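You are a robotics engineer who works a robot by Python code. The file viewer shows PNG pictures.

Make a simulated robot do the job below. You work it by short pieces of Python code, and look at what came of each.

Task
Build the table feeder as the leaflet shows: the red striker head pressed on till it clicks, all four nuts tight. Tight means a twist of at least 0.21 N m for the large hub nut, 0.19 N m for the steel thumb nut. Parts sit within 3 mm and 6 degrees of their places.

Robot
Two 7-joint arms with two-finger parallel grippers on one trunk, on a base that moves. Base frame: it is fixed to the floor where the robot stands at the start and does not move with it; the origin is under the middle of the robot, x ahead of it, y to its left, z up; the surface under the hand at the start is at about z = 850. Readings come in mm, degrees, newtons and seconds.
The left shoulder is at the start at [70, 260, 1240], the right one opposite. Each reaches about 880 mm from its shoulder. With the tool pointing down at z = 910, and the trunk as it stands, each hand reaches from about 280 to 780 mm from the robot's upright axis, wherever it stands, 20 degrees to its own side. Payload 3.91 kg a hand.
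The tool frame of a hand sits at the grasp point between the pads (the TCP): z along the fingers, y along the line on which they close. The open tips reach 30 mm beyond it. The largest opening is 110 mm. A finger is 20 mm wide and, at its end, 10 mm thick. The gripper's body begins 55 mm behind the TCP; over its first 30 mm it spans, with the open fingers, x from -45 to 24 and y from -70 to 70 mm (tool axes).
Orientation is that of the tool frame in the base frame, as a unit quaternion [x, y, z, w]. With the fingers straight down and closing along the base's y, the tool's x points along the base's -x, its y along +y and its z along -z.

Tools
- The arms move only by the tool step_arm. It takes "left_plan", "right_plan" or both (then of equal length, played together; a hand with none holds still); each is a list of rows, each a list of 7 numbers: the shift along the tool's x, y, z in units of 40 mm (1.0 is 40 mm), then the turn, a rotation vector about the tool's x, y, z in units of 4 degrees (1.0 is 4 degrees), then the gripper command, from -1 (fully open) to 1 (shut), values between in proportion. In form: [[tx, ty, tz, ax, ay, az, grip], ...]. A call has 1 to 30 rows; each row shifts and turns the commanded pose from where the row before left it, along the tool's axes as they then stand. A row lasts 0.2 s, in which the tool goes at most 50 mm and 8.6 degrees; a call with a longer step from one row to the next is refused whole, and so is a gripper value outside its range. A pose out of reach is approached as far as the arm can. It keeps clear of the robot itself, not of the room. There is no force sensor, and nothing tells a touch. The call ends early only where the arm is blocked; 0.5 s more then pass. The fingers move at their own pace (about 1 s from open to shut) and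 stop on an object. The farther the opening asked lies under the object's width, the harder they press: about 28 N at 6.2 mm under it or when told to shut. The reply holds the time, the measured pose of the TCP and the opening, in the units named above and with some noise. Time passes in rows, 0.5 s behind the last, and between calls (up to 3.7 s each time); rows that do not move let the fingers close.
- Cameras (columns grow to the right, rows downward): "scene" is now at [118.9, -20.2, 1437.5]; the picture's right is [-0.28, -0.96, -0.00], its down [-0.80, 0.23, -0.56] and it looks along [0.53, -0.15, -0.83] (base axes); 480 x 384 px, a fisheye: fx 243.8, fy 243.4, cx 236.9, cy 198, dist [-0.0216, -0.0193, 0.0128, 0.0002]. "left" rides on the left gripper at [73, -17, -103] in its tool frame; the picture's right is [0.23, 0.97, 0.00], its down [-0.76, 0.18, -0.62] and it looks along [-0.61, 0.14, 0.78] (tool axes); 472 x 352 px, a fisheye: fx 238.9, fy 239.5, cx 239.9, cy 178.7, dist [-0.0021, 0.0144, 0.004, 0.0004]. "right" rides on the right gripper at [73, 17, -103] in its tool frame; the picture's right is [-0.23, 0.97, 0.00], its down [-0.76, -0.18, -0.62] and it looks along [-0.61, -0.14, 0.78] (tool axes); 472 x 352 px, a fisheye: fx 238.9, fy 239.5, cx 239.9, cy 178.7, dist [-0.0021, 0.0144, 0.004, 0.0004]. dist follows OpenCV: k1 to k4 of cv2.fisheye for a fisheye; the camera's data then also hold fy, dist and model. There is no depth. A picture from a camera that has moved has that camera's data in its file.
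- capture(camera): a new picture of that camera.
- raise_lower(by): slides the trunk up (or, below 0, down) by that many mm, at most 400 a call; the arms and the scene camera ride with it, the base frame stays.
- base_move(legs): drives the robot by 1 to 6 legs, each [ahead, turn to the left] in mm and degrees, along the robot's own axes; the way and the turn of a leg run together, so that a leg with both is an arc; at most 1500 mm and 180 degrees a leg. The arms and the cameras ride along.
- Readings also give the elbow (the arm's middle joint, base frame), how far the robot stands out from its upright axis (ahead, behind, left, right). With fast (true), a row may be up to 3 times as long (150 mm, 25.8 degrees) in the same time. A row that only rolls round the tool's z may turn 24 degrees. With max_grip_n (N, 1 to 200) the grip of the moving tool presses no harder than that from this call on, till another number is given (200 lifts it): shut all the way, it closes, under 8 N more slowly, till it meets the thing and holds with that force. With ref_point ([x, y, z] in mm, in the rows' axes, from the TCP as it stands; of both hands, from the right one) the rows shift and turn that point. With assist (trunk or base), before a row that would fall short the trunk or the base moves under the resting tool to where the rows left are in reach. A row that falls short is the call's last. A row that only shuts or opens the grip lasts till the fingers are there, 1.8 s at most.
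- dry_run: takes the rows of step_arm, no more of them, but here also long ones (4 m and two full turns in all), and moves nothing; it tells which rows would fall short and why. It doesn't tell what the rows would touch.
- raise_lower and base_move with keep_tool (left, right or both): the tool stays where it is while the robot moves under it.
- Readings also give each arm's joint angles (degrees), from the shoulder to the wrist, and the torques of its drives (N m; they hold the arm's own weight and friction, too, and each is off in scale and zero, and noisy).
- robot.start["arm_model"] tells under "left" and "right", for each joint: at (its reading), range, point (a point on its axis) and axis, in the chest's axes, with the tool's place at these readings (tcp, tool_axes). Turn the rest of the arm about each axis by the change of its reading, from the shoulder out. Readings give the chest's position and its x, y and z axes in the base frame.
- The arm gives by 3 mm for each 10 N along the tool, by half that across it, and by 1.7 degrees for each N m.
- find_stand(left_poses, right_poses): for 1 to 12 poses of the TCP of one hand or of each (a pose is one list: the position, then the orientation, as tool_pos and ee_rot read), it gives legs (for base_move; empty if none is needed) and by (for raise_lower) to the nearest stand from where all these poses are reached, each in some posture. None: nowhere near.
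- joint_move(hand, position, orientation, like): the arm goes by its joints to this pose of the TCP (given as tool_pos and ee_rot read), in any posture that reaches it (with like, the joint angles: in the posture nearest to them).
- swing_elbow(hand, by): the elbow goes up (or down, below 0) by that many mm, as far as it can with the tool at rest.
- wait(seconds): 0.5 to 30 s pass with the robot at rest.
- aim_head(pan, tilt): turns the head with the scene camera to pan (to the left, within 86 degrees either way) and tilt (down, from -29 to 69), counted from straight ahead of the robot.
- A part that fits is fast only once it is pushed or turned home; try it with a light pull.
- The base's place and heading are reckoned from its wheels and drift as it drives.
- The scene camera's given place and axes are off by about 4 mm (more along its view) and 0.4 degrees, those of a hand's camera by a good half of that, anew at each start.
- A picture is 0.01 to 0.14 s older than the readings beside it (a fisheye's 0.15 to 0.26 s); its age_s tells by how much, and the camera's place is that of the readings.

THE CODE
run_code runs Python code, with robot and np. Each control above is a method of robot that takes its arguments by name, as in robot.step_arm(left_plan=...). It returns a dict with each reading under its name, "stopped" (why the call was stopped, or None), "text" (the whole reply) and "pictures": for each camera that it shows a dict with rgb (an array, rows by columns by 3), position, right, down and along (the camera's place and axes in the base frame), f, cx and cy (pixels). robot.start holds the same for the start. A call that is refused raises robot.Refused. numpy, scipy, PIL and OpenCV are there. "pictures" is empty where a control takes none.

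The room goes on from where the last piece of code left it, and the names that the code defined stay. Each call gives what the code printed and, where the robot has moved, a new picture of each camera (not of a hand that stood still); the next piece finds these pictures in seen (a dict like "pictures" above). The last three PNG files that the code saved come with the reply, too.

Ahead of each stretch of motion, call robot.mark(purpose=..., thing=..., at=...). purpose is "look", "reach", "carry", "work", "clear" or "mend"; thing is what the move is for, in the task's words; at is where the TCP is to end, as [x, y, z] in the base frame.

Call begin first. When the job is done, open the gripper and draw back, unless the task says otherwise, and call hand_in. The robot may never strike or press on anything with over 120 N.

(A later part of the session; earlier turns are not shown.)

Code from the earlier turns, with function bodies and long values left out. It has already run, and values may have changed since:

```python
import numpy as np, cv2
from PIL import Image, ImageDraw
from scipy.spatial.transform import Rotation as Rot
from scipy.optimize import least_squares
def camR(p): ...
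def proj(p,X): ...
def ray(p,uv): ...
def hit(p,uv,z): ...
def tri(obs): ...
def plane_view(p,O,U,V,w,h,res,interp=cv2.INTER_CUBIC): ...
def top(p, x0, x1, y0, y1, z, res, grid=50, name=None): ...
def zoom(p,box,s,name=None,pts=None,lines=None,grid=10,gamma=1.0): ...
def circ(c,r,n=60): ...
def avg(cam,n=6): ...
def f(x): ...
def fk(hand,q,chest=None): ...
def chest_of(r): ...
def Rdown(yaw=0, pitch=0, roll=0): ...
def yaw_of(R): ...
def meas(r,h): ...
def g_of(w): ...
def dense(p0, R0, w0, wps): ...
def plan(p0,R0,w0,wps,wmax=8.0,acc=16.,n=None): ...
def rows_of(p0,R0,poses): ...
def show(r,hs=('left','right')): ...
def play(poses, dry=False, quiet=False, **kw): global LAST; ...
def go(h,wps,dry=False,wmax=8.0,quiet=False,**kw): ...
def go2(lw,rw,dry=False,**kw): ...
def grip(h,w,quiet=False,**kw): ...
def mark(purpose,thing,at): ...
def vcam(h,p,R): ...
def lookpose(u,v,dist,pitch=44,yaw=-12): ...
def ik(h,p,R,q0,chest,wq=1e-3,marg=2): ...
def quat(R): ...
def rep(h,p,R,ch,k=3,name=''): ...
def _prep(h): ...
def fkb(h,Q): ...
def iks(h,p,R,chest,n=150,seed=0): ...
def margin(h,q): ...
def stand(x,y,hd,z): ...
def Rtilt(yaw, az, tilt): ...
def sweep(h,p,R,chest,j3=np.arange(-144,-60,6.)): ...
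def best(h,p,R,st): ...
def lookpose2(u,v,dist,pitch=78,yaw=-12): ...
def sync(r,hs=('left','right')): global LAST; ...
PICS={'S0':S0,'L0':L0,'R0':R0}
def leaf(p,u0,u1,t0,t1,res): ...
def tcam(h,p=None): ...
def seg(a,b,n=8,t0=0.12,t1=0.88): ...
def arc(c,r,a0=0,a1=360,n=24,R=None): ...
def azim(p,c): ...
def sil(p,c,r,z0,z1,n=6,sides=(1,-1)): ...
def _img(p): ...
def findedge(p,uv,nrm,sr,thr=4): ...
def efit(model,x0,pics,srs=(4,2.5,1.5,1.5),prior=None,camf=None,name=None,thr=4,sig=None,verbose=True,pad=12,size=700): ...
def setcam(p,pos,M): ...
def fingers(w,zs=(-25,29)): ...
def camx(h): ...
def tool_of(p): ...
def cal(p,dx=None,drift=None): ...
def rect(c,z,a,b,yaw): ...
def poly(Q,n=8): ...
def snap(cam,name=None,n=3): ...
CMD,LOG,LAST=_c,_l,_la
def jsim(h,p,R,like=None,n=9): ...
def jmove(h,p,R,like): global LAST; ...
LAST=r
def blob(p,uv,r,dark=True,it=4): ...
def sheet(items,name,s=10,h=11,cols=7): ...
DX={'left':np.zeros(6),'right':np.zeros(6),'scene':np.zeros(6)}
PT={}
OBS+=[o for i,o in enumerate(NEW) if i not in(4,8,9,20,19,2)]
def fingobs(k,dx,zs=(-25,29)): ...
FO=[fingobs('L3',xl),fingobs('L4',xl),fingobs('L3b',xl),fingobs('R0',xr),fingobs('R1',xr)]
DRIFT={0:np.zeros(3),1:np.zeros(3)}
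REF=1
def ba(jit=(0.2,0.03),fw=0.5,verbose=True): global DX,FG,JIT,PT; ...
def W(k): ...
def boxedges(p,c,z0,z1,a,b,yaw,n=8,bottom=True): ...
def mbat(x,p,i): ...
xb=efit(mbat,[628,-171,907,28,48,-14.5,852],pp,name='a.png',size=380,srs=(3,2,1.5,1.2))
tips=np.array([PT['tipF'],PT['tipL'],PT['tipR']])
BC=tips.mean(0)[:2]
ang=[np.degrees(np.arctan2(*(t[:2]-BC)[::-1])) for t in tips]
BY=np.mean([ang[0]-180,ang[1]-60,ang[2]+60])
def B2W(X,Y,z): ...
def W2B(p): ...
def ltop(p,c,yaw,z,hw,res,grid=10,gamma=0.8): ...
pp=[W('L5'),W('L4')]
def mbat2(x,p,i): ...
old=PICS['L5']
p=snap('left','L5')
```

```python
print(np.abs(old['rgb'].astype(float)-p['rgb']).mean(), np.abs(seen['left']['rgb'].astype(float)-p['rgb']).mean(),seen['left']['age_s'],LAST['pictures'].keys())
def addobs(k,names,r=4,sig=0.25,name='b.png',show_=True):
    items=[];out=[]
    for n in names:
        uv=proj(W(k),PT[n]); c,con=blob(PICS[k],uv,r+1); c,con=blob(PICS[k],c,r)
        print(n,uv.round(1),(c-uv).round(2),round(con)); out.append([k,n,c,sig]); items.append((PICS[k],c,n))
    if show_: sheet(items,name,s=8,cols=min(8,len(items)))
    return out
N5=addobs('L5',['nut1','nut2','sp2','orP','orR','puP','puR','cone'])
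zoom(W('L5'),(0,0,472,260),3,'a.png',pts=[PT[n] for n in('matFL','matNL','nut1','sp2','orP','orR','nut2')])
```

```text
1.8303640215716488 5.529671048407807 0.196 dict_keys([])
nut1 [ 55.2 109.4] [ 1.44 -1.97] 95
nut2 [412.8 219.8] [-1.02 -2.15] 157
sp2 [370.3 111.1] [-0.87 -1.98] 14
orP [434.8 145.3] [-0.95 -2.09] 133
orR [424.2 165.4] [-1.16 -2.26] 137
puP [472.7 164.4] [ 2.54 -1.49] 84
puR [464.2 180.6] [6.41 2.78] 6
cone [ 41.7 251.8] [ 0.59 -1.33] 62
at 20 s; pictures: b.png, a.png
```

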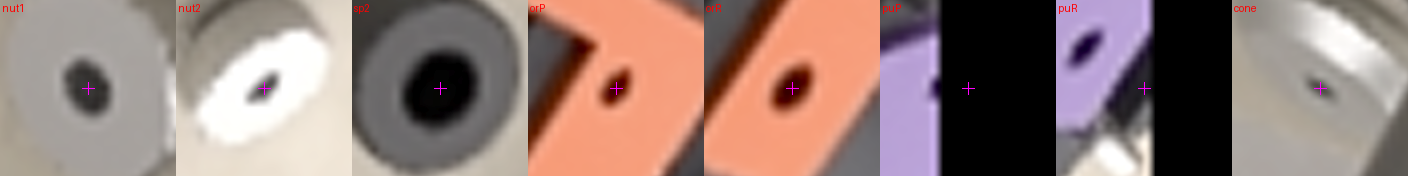

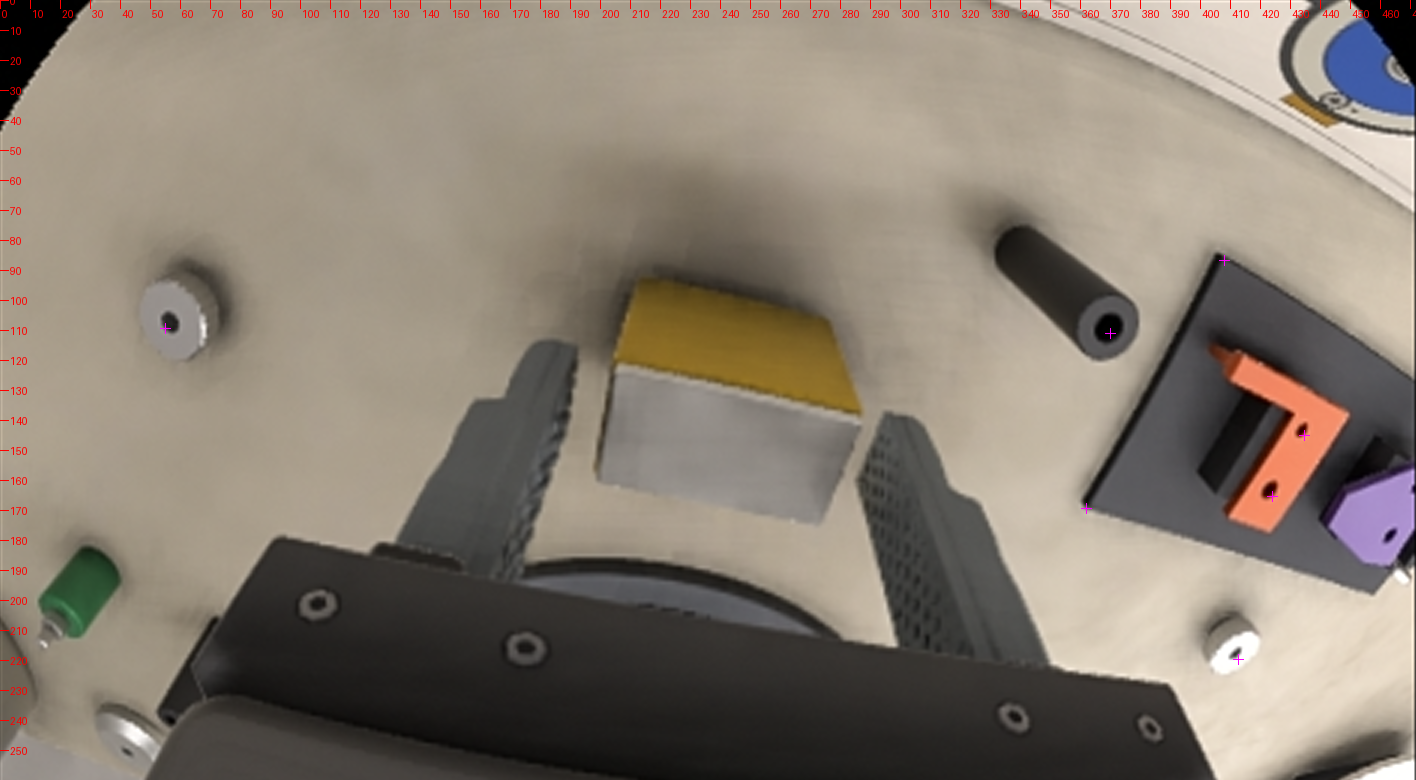

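```python
def go(h,wps,dry=False,wmax=8.0,quiet=False,still=2,acc=16.,**kw):
    if isinstance(wps,dict): wps=[wps]
    pl=plan(*CMD[h],wps,wmax=wmax,acc=acc)
    return play({h:pl+([] if dry else [pl[-1]]*still)},dry=dry,quiet=quiet,**kw)
r=grip('left',0)
p=snap('left','L5')
N5=addobs('L5',['nut1','nut2','sp2','orP','orR','cone'])
```

```text
t 20.8 stopped None chest [29.8, -4.6, 1237.8]
left [ 629.9 -168.3  912.3] err [ 0.4 -0.2 -0.2] [0.13 0.1  0.  ] yaw 163.2 w 49.2 
   q [92.2, -16.2, -124.4, 40.0, -67.4, 27.6, -31.1] tq [21.38, -0.71, 3.52, -2.66, -0.04, -0.14, -0.04] elb [476.5, 12.5, 1236.0]
L5 tool by cam [ 628.58 -167.55  911.81] -cmd [-0.92  0.55 -0.69] [-0.04  0.01  0.  ]
nut1 [ 54.4 110.9] [ 0.78 -1.21] 97
nut2 [413.8 219.8] [ 0.05 -1.75] 149
sp2 [371.7 111.6] [-0.58 -2.41] 14
orP [435.9 145.3] [-0.03 -2.22] 137
orR [425.4 165.5] [-0.22 -2.17] 136
cone [ 42.1 253.3] [ 0.87 -0.35] 55
at 21 s; pictures: scene, left, b.png
```

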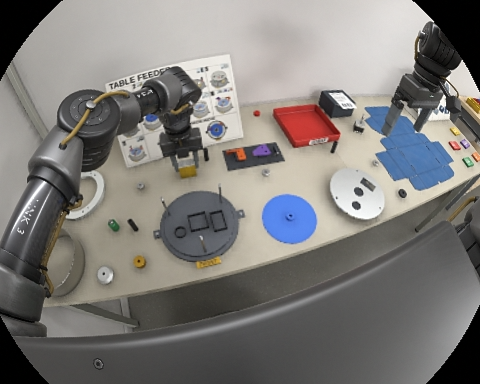

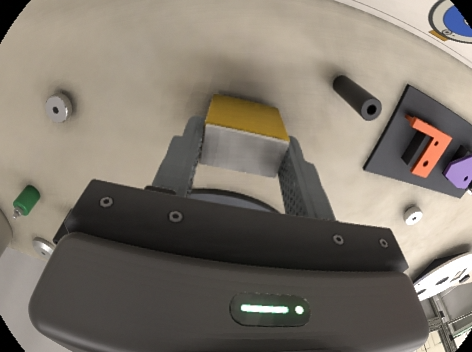

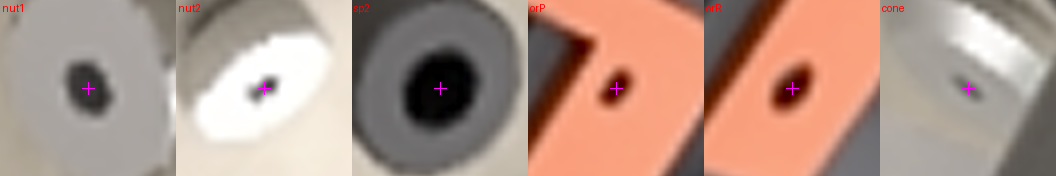

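```python
zoom(PICS['L5'],(340,70,472,210),8,'a.png')
OBS+=N5
JS={'L4':(2,0.6),'L3b':(2,0.6),'L1':(1,.2),'S1':(1,.2),'R1':(1,.2)}
import inspect
src=r'''
def ba(jit=(0.3,0.04),fw=0.5,verbose=True,fgs=(.3,.3,.5)):
    global DX,PT,JIT,FG
    names=sorted({o[1] for o in OBS}); ks=sorted({o[0] for o in OBS}); st=[k for k in DRIFT if k!=REF]
    for n in names:
        if n not in PT:
            ob=[(cal(PICS[o[0]]),o[2]) for o in OBS if o[1]==n]; PT[n]=tri(ob)[0] if len(ob)>1 else hit(*ob[0],900)
    by={k:([names.index(o[1]) for o in OBS if o[0]==k],np.array([o[2] for o in OBS if o[0]==k]),np.array([o[3] for o in OBS if o[0]==k])) for k in ks}
    P0_=np.array([PT[n] for n in names]); JSg=np.array([np.repeat(JS.get(k,jit),3) for k in ks])
    x0=np.r_[DX['left'],DX['right'],DX['scene'],np.zeros(3),np.concatenate([DRIFT[k] for k in st]),np.zeros(6*len(ks)),P0_.ravel()]
    def un(x):
        D=dict(left=x[:6],right=x[6:12],scene=x[12:18]); fg=x[18:21]; i=21; dr={REF:np.zeros(3)}
        for k in st: dr[k]=x[i:i+3]; i+=3
        J=x[i:i+6*len(ks)].reshape(-1,6); return D,fg,dr,J,x[i+6*len(ks):].reshape(-1,3)
    def res(x,parts=False):
        D,fg,dr,J,X=un(x); r=[];pp={}
        for j,k in enumerate(ks):
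            p=PICS[k]; c=cal(p,D[p['cam']],dr[p['stand']]); c=setcam(c,c['position']+J[j,:3],Rot.from_rotvec(np.radians(J[j,3:])).as_matrix()@camR(c))
            e=proj(c,X[by[k][0]])-by[k][1]; pp[k]=e; r.append((e/by[k][2][:,None]).ravel())
        for k,P,e,n in FO:
            h=PICS[k]['cam']; Q=P+np.c_[np.sign(P[:,0])*fg[0],np.sign(P[:,1])*fg[1],np.full(len(P),fg[2])]
            q=((proj(camx(h)(D[h],PICS[k],0),Q)-e)*n).sum(1); pp['f'+k]=q; r.append(q/fw)
        if parts: return pp
        r+=[D['left']/[2.5,2.5,2.5,.3,.3,.3],D['right']/[2.5,2.5,2.5,.3,.3,.3],D['scene']/[4,4,6,.4,.4,.4],fg/np.array(fgs),(J/JSg).ravel(),((X-P0_)/200).ravel()]+[dr[k]/[4,4,.4] for k in st]
        return np.concatenate(r)
    o=least_squares(res,x0,loss='soft_l1',f_scale=1.5,max_nfev=25); D,FG,dr,J,X=un(o.x)
    sd=np.sqrt(np.diag(np.linalg.inv(o.jac.T@o.jac)))
    DX={k:v.copy() for k,v in D.items()}; DRIFT.update(dr); PT.update({n:X[i] for i,n in enumerate(names)}); JIT=dict(zip(ks,J))
    if verbose:
        for i,k in enumerate(('left','right','scene')): print(k,DX[k].round(2),'sd',sd[6*i:6*i+6].round(2))
        print('finger',FG.round(2),'drift',{k:v.round(2).tolist() for k,v in dr.items()},'cost',round(o.cost,1))
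        pp=res(o.x,True); print({k:round(float(np.sqrt(np.mean(v**2))),2) for k,v in pp.items()})
        for k in ks:
            for i,e in zip(by[k][0],pp[k]):
                if np.abs(e).max()>1: print('  big',k,names[i],e.round(1))
        print({k:v.round(2).tolist() for k,v in JIT.items()})
def W(k):
    p=PICS[k] if isinstance(k,str) else k; c=cal(p,None,DRIFT[p['stand']])
    if isinstance(k,str) and k in JIT: J=JIT[k]; c=setcam(c,c['position']+J[:3],Rot.from_rotvec(np.radians(J[3:])).as_matrix()@camR(c))
    return c
'''
exec(src); open('lib6.py','w').write(src)
ba()
for n in('nut1','nut2','sp2','orP','orR','matFL','tipF','tipL','tipR','cone'): print(n,PT[n].round(1))
```

```text
left [-0.09 -1.7  -3.07 -0.05 -0.09 -0.28] sd [0.36 0.22 0.68 0.06 0.09 0.07]
right [ 2.11 -1.82  4.16 -0.16 -0.16 -0.21] sd [0.35 0.26 0.63 0.07 0.12 0.07]
scene [-0.84  3.1   7.18 -0.06  0.1   0.19] sd [1.61 2.05 1.07 0.17 0.12 0.09]
finger [-0.34  0.28 -0.09] drift {1: [0.0, 0.0, 0.0], 0: [-0.37, -0.31, -0.07]} cost 69.8
{'L0': 0.19, 'L1': 0.08, 'L3b': 0.01, 'L4': 0.22, 'L5': 0.07, 'R0': 0.12, 'R1': 0.04, 'S0': 0.26, 'S1': 0.05, 'fL3': 0.17, 'fL4': 0.26, 'fL3b': 0.53, 'fR0': 0.34, 'fR1': 0.31}
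  big L4 matNR [-1.1  0. ]
{'L0': [0.03, -0.02, 0.08, -0.01, -0.01, 0.03], 'L1': [0.19, 1.2, -0.46, 0.12, 0.04, 0.16], 'L3b': [-0.32, -0.41, -0.33, -0.3, 0.17, 0.07], 'L4': [0.23, -0.59, -0.81, 0.12, -0.13, 0.2], 'L5': [-0.01, -0.04, 0.03, 0.0, 0.0, -0.01], 'R0': [-0.03, 0.01, -0.04, 0.01, 0.01, -0.02], 'R1': [0.05, -0.18, 0.25, -0.02, -0.07, 0.03], 'S0': [-0.0, 0.01, -0.02, 0.0, 0.0, -0.0], 'S1': [-0.05, -0.04, -0.0, -0.01, 0.02, 0.07]}
nut1 [662.3 -15.3 863.3]
nut2 [ 505.4 -372.8  862.5]
sp2 [ 654.6 -245.5  896.6]
orP [ 615.8 -341.7  870.1]
orR [ 593.6 -338.1  870.2]
matFL [ 660.5 -305.8  851.9]
tipF [370.1 -97.6 950.2]
tipL [513.6 -58.2 950.6]
tipR [ 475.7 -201.4  950.7]
cone [440.9 177.9 863.5]
at 21 s; pictures: a.png
```

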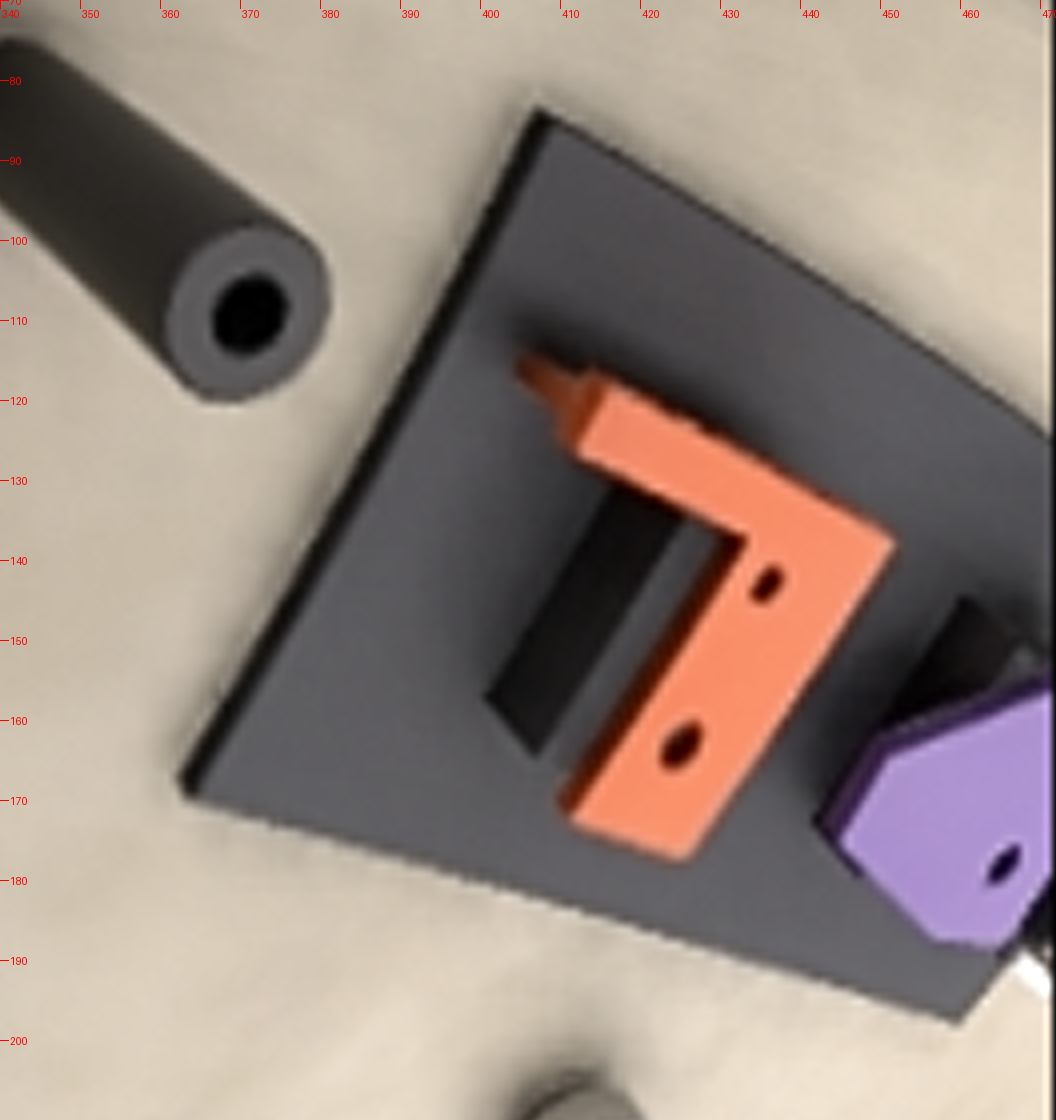

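```python
def mbat3(x,p,i):
    T=rect(x[:2],x[2],x[3]-x[7],x[4]-x[7],x[5]); M=rect(x[:2],x[2]-x[8],x[3],x[4],x[5]); B=rect(x[:2],x[6],x[3],x[4],x[5])
    E=[seg(T[1],T[2],10),seg(M[3],M[0],10),seg(B[3],B[0],10),seg(B[3],M[3],6,.1,.6),seg(T[3],T[0],10)]
    if i==0: E+=[seg(B[0],M[0],6,.1,.6)]
    else: E+=[seg(T[0],T[1],6),seg(T[2],T[3],6)]
    return E
xb3=efit(mbat3,[629,-168,900.5,27,49,-16.7,849.5,1,2],[W('L5'),W('L4')],name='a.png',size=700,srs=(2,1.5,1.2,1),sig=[9,9,9,9,1,3,2,1,1])
tp,tR=tool_of(PICS['L5']); print('in tool',tR.T@(np.r_[xb3[:2],xb3[6]]-tp),yaw_of(tR))
BC=np.array([PT['tipF'],PT['tipL'],PT['tipR']]).mean(0)[:2]; print(BC)
```

```text
fit [ 629.6  -168.16  900.71   27.25   48.04  -16.87  849.7     0.13    0.  ] sd [0.26 0.13 0.47 0.33 0.31 0.23 0.66 0.25 0.35] n [46, 57] mad 0.19
in tool [ 1.14446875  0.23733568 62.11407124] 163.2000452835407
[ 453.14567713 -119.08895462]
at 21 s; pictures: a.png
```

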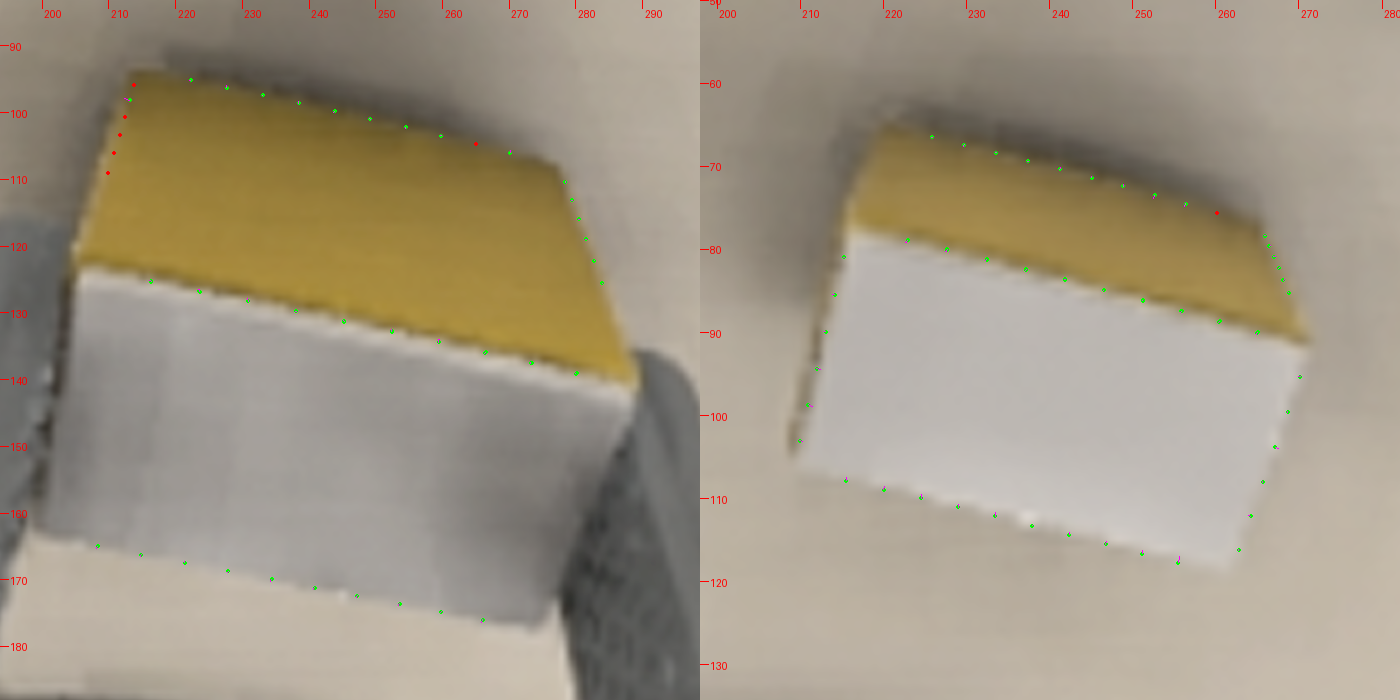

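```python
OFF=np.array([1.1,0,62.2])
Rp=Rdown(BY+270)
tgt=B2W(-12,-52,892)-Rp@OFF
wp=[dict(p=[629.5,-168.1,965],b=35),dict(p=[500,-128,975],R=Rdown(BY+240),b=60),dict(p=tgt,R=Rp)]
r=go('left',wp,dry=True)
if 'every row' in r['text']:
    mark('carry','yellow block',B2W(-12,-52,863)-Rp@OFF); r=go('left',wp)
    p=snap('left','L6'); zoom(p,(0,0,472,260),3,'a.png')
```

```text
16 rows: every row is in reach
t 24.5 stopped None chest [28.9, -2.8, 1240.1]
left [ 427.  -167.8  954.1] err [-1.1 -0.4 -0.1] [ 0.    0.   -0.22] yaw -104.9 w 49.2 
   q [99.1, -9.5, -106.2, 95.5, -71.5, 7.2, 104.7] tq [18.31, 1.53, 7.95, -0.73, 0.08, 0.13, -0.1] elb [491.1, 47.3, 1292.9]
L6 tool by cam [ 427.08 -167.46  954.05] -cmd [-1.03 -0.03 -0.15] [ 0.04 -0.05 -0.16]
at 25 s; pictures: scene, left, a.png
```

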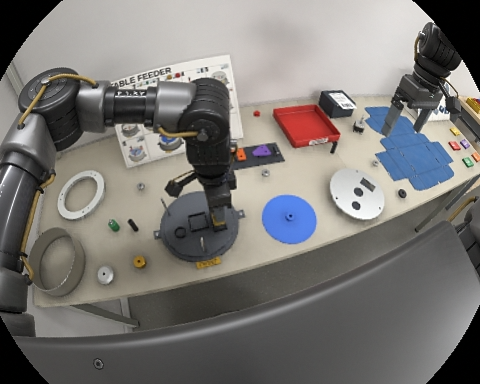

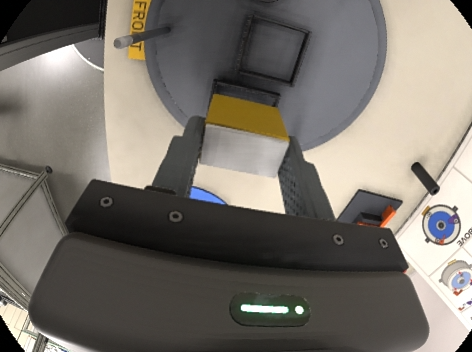

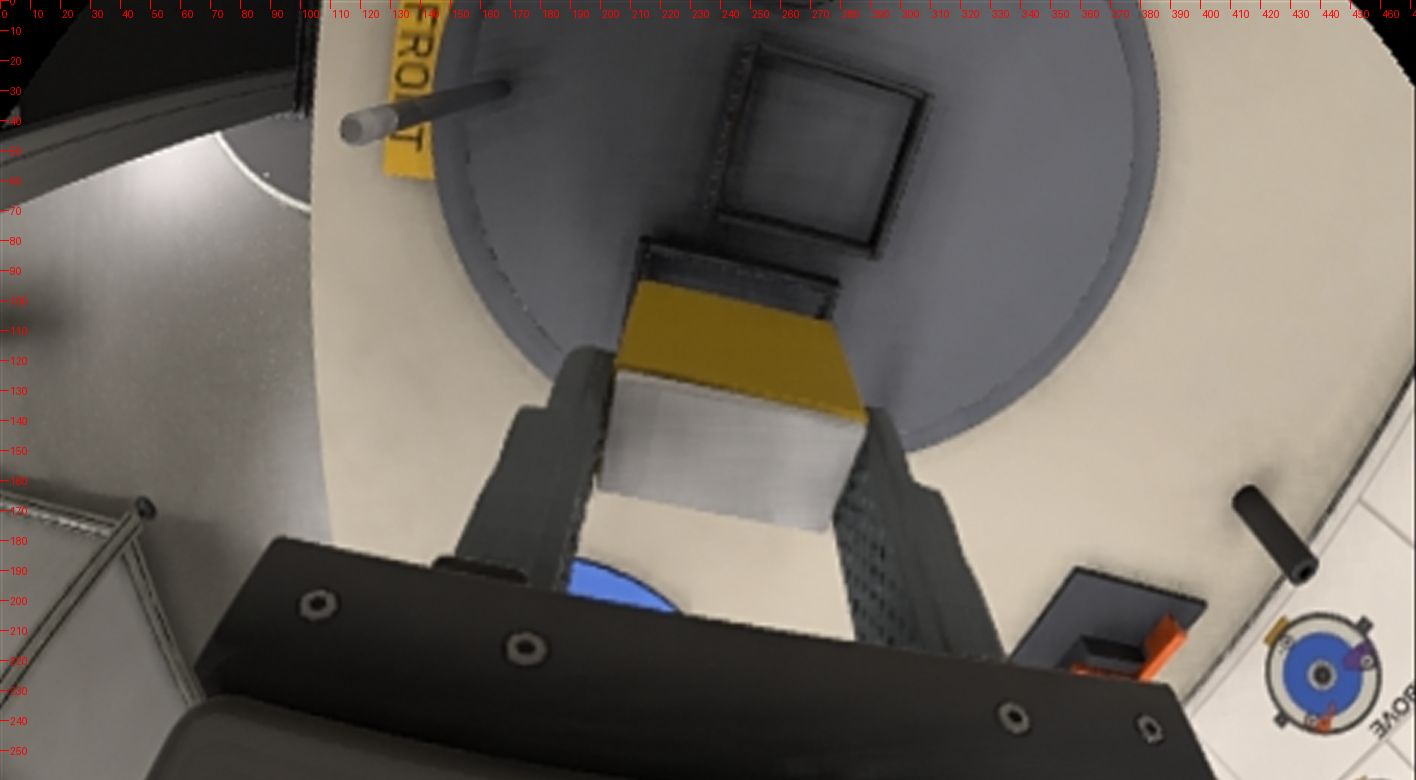

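```python
def bright(p,g=0.5):
    o=dict(p); o['rgb']=(255*(p['rgb']/255.)**g).astype(np.uint8); o.pop('_f',None); return o
p=snap('left','L6',n=8); w=W('L6')
cl=lambda Q:Q+[Q[0]]
ln=[cl(rect(B2W(0,0,0),868,44,44,BY)),cl(rect(B2W(-12,-52,0),868,51,30,BY))]
zoom(bright(w),(195,0,325,125),8,'a.png')
zoom(bright(w),(195,0,325,125),8,'b.png',lines=[[a+(b-a)*t for a,b in zip(Q[:-1],Q[1:]) for t in np.linspace(0,1,6)] for Q in ln])
zoom(bright(w,.7),(100,10,190,70),12,'c.png',pts=[PT['tipF'],B2W(-85.3,0,862)])
```

```text
L6 tool by cam [ 427.08 -167.46  954.05] -cmd [-1.03 -0.03 -0.15] [ 0.04 -0.05 -0.16]
at 25 s; pictures: a.png, b.png, c.png
```

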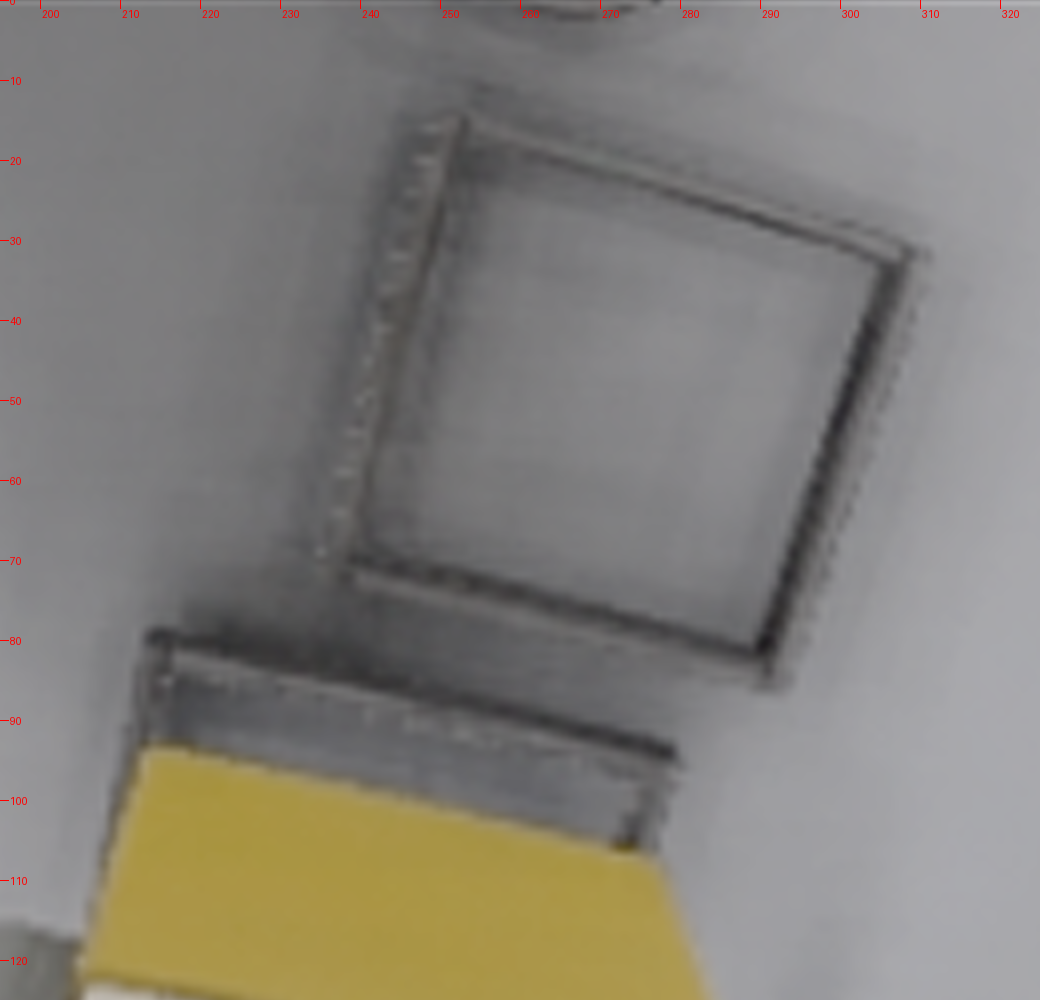

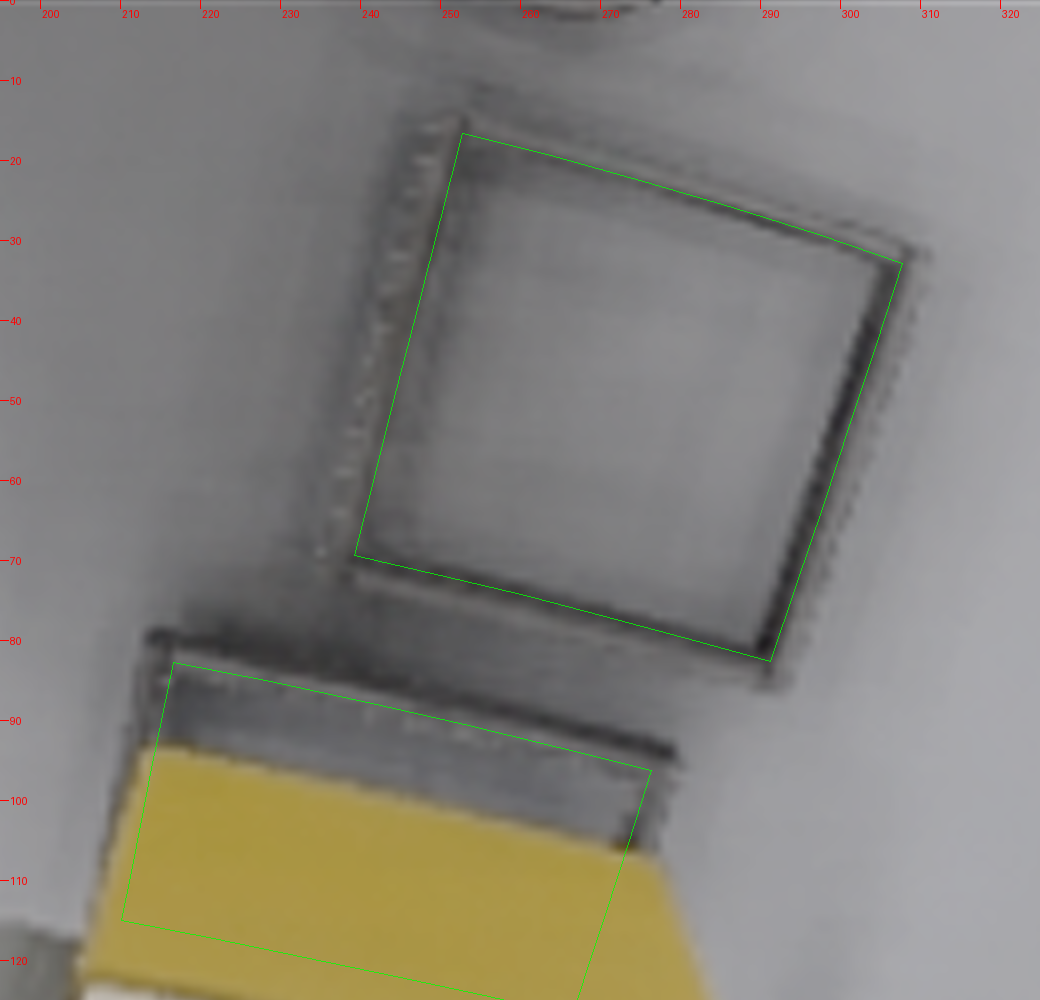

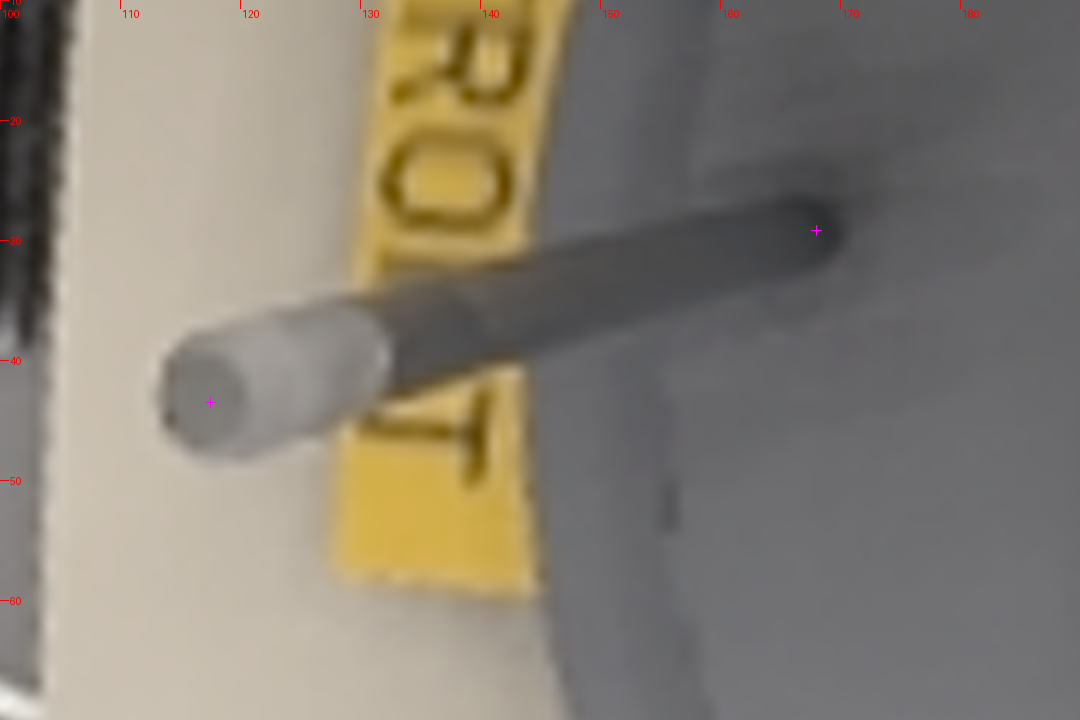

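```python
def err(h,p): 
    tp,tR=tool_of(p); return tp-p['cmd'][0]
def aim(h,p,target,off,Rn=None):
    # command that puts the tool-frame point off on target, allowing for the pose error seen in picture p
    tp,tR=tool_of(p); now=tp+tR@off; Rn=p['cmd'][1] if Rn is None else Rn
    return np.array(target,float)-(now-(p['cmd'][0]+p['cmd'][1]@off))-Rn@off
tgt=aim('left',PICS['L6'],B2W(-11.7,-52.3,872.5),OFF); print(tgt)
r=go('left',dict(p=tgt,v=20))
p=snap('left','L7',n=6); w=W('L7'); tp,tR=tool_of(p); print(W2B(tp+tR@OFF),(tp+tR@OFF)[2])
dense_=lambda Q:[a+(b-a)*t for a,b in zip(Q[:-1],Q[1:]) for t in np.linspace(0,1,6)]
ln=[cl(rect(B2W(0,0,0),868,44,44,BY)),cl(rect(B2W(-11.7,-52.3,0),868,51,30,BY))]
zoom(bright(w),(195,0,335,125),8,'a.png')
zoom(bright(w),(195,0,335,125),8,'b.png',lines=[dense_(Q) for Q in ln])
```

```text
[ 429.29152342 -167.80610541  934.84697766]
t 25.4 stopped None chest [28.7, -2.9, 1240.2]
left [ 430.3 -167.5  935.1] err [1.  0.3 0.3] [ 0.    0.   -0.22] yaw -104.9 w 49.2 
   q [96.9, -9.8, -107.8, 94.2, -70.6, 5.4, 103.6] tq [18.3, 1.37, 7.42, -0.64, 0.03, 0.01, -0.06] elb [494.3, 49.3, 1274.2]
L7 tool by cam [ 427.92 -166.95  935.12] -cmd [-1.37  0.86  0.27] [-0.02 -0.09 -0.33]
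[-12.19291231 -51.57298112] 872.9204164714909
at 25 s; pictures: scene, left, a.png, b.png
```

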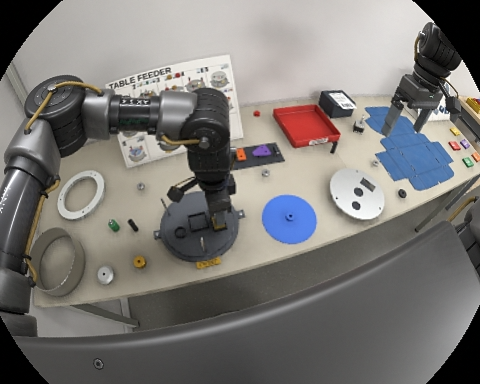

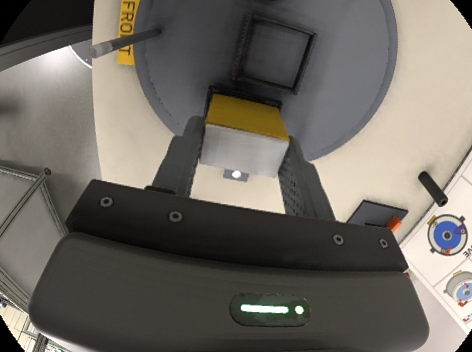

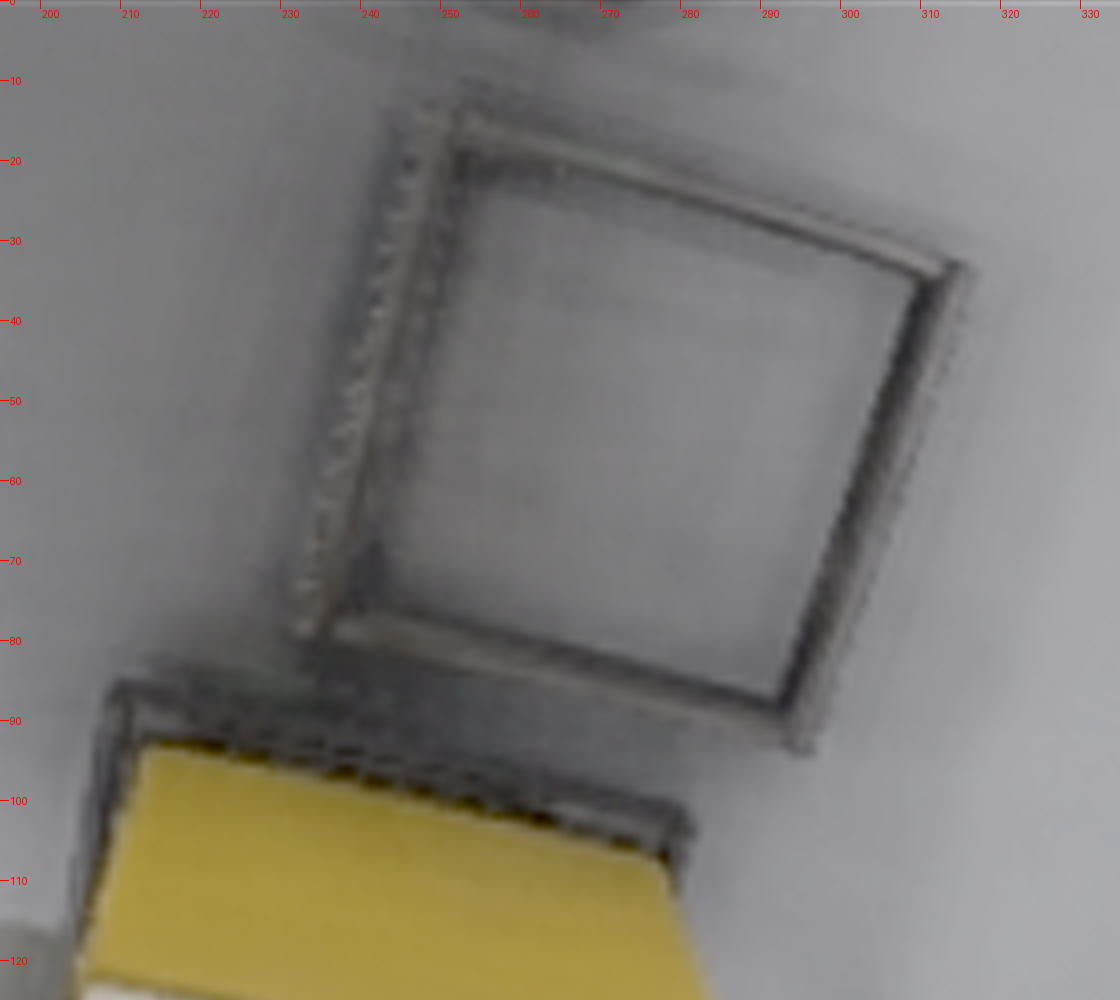

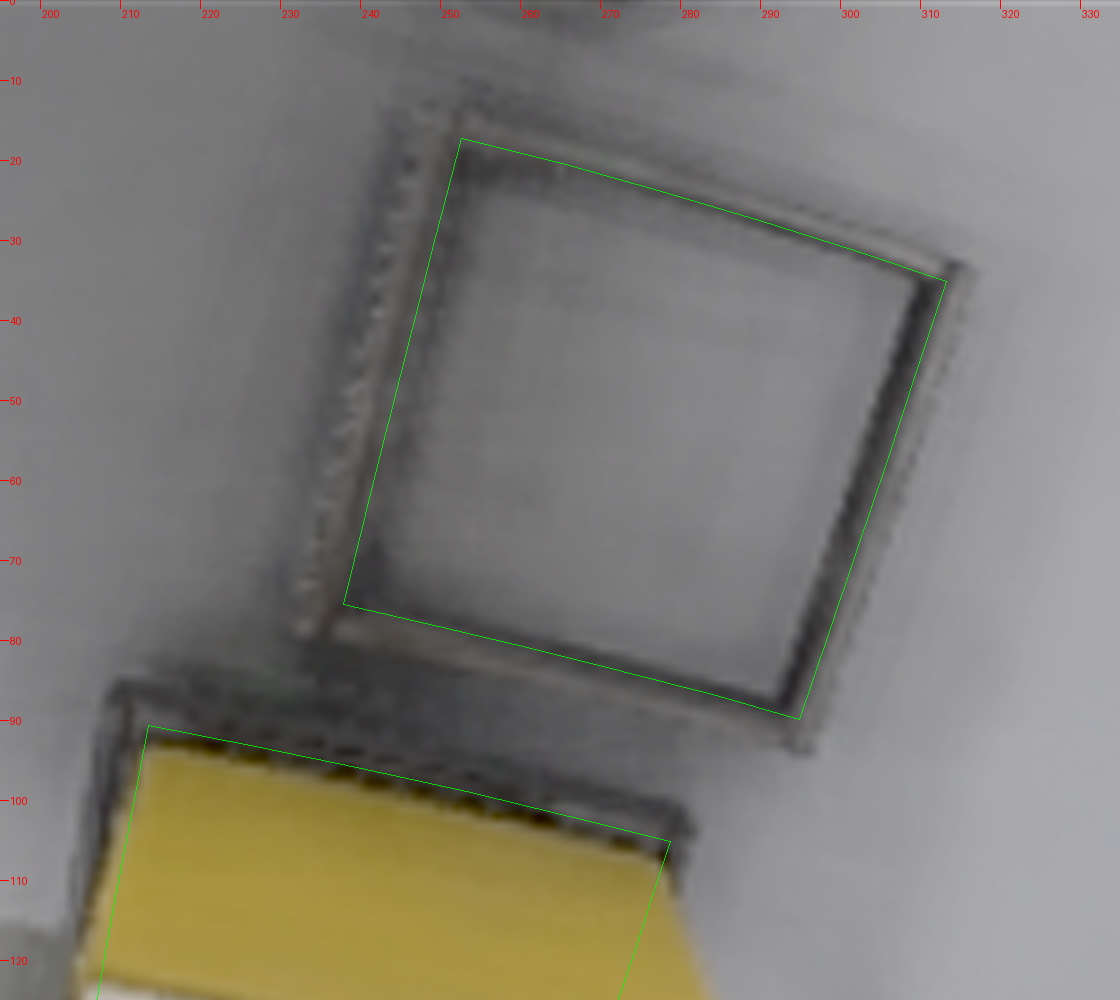

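```python
def force(r,h,r0):
    # rough change of the outside force at the TCP, from the change in joint torques
    ch=chest_of(r); P,T,pts,ax=fk(h,r[h+'_joint angles'],ch); J=np.cross(ax,P-pts)/1000
    dt=np.array(r[h+'_joint torques'])-np.array(r0[h+'_joint torques'])
    return -np.linalg.lstsq(J,dt,rcond=None)[0].round(1)
r0=LAST
ey=B2W(0,1,0)-B2W(0,0,0); ex=B2W(1,0,0)-B2W(0,0,0)
r=go('left',dict(p=CMD['left'][0]-0.5*ey+[0,0,-10.5],v=5)); print(force(r,'left',r0))
p=snap('left','L8',n=6); w=W('L8'); tp,tR=tool_of(p); print(W2B(tp+tR@OFF),(tp+tR@OFF)[2])
zoom(bright(w),(185,10,335,190),6,'a.png')
```

```text
t 26.5 stopped None chest [28.9, -3.5, 1241.5]
left [ 428.  -168.   924.8] err [-1.2  0.3  0.5] [ 0.    0.   -0.22] yaw -104.9 w 49.2 
   q [95.9, -10.1, -108.4, 93.5, -70.2, 4.7, 103.2] tq [16.78, 0.5, 6.82, -0.43, -0.14, -0.19, -0.01] elb [492.6, 45.4, 1268.3]
[0.8 0.7 3.8]
L8 tool by cam [ 428.56 -167.03  927.08] -cmd [-0.6   1.26  2.74] [-0.06 -0.01 -0.26]
[-11.62859914 -51.56284485] 864.8817284199355
at 27 s; pictures: scene, left, a.png
```

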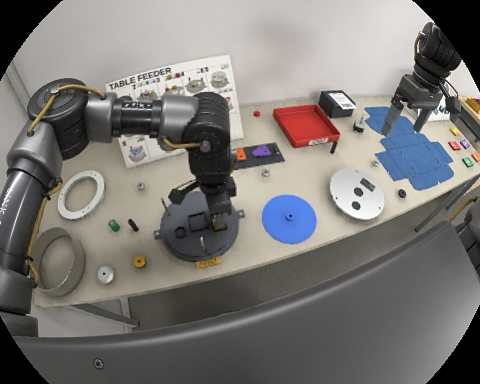

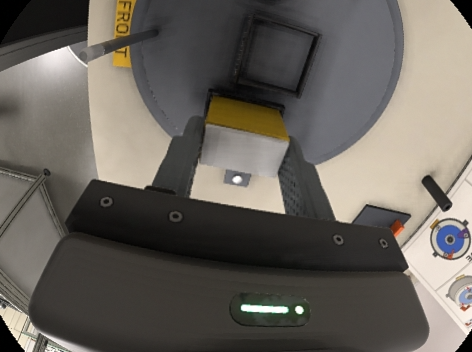

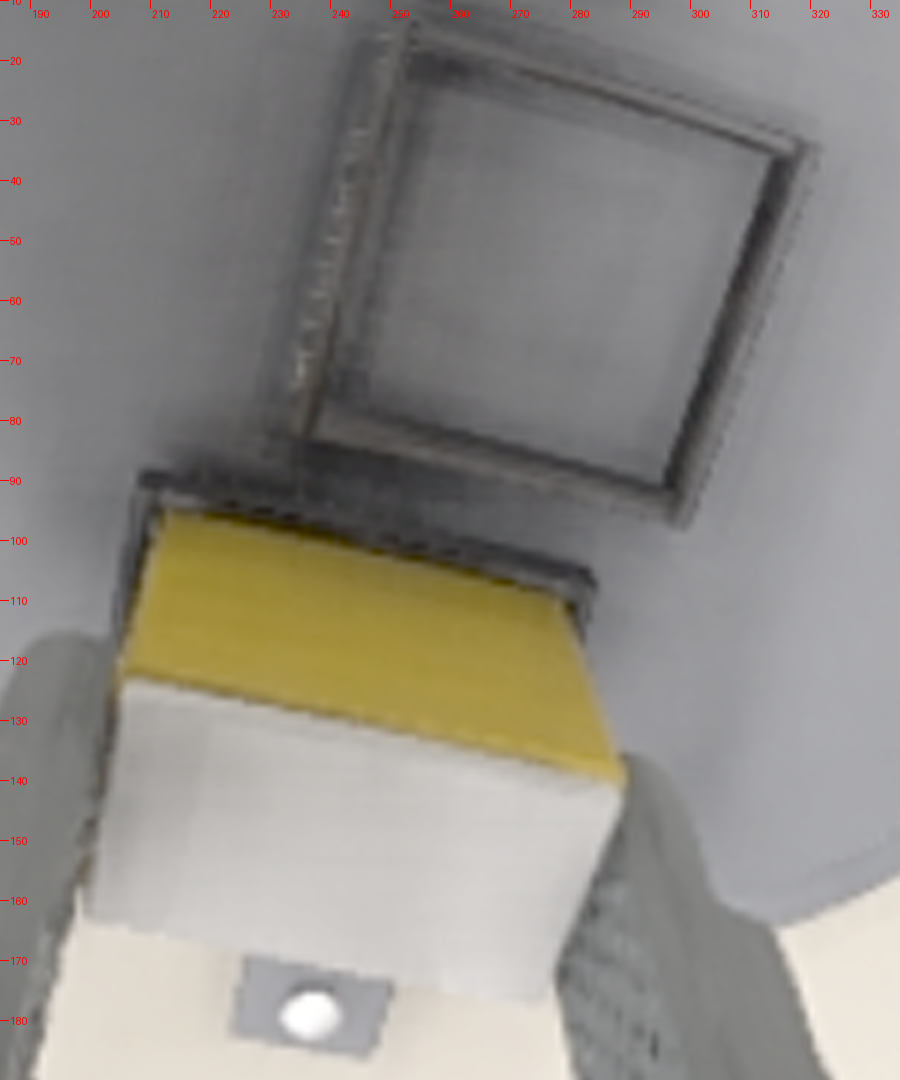

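```python
zoom(bright(W('L6'),0.45),(0,0,130,100),7,'a.png')
w=W('L6')
for uv in[(72,45),(85,61),(103,70),(98,38),(0,70),(0,46),(97,23)]:
    print(uv,[hit(w,uv,z)[:2].round().tolist() for z in(0,200,300,400,600,800)],ray(w,uv).round(2))
def mcyl(x,p,i):
    a=azim(p,x); return sil(p,x,x[2],x[3]+2,x[4]-2,6)+[arc([x[0],x[1],x[3]],x[2],a-70,a+70,9),arc([x[0],x[1],x[4]],x[2],a-80,a+80,9)]
xs=efit(mcyl,[558,101,12.5,850,885],[W('L4'),W('L5'),W('L0'),W('S0')],name='b.png',size=380,srs=(3,2,1.5,1.2),pad=14,sig=[9,9,3,.5,9])
Image.fromarray(np.hstack([ltop(W(k),[512,-851],BY,890,60,0.25,10) for k in('R0','R1','S1')])).save('c.png')
```

```text
(72, 45) [[-383.0, -93.0], [-230.0, -93.0], [-153.0, -93.0], [-77.0, -93.0], [76.0, -93.0], [229.0, -93.0]] [-0.61 -0.   -0.79]
(85, 61) [[-326.0, -190.0], [-184.0, -172.0], [-112.0, -163.0], [-41.0, -153.0], [101.0, -135.0], [243.0, -116.0]] [-0.58 -0.08 -0.81]
(103, 70) [[-233.0, -256.0], [-108.0, -225.0], [-46.0, -210.0], [16.0, -194.0], [141.0, -163.0], [266.0, -132.0]] [-0.52 -0.13 -0.84]
(98, 38) [[-224.0, -96.0], [-101.0, -95.0], [-40.0, -95.0], [22.0, -95.0], [145.0, -94.0], [268.0, -93.0]] [-0.52 -0.   -0.85]
(0, 70) [[-993.0, -80.0], [-725.0, -82.0], [-591.0, -84.0], [-457.0, -85.0], [-189.0, -87.0], [79.0, -89.0]] [-0.8   0.01 -0.6 ]
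(0, 46) [[-922.0, 52.0], [-668.0, 25.0], [-540.0, 11.0], [-413.0, -2.0], [-158.0, -30.0], [96.0, -57.0]] [-0.78  0.08 -0.62]
(97, 23) [[-215.0, -24.0], [-94.0, -37.0], [-33.0, -44.0], [27.0, -50.0], [149.0, -63.0], [270.0, -76.0]] [-0.52  0.05 -0.85]
fit [564.61 102.89  11.96 850.03 886.34] sd [0.13 0.2  0.1  0.25 0.39] n [23, 25, 25, 27] mad 0.12
at 27 s; pictures: a.png, b.png, c.png
```

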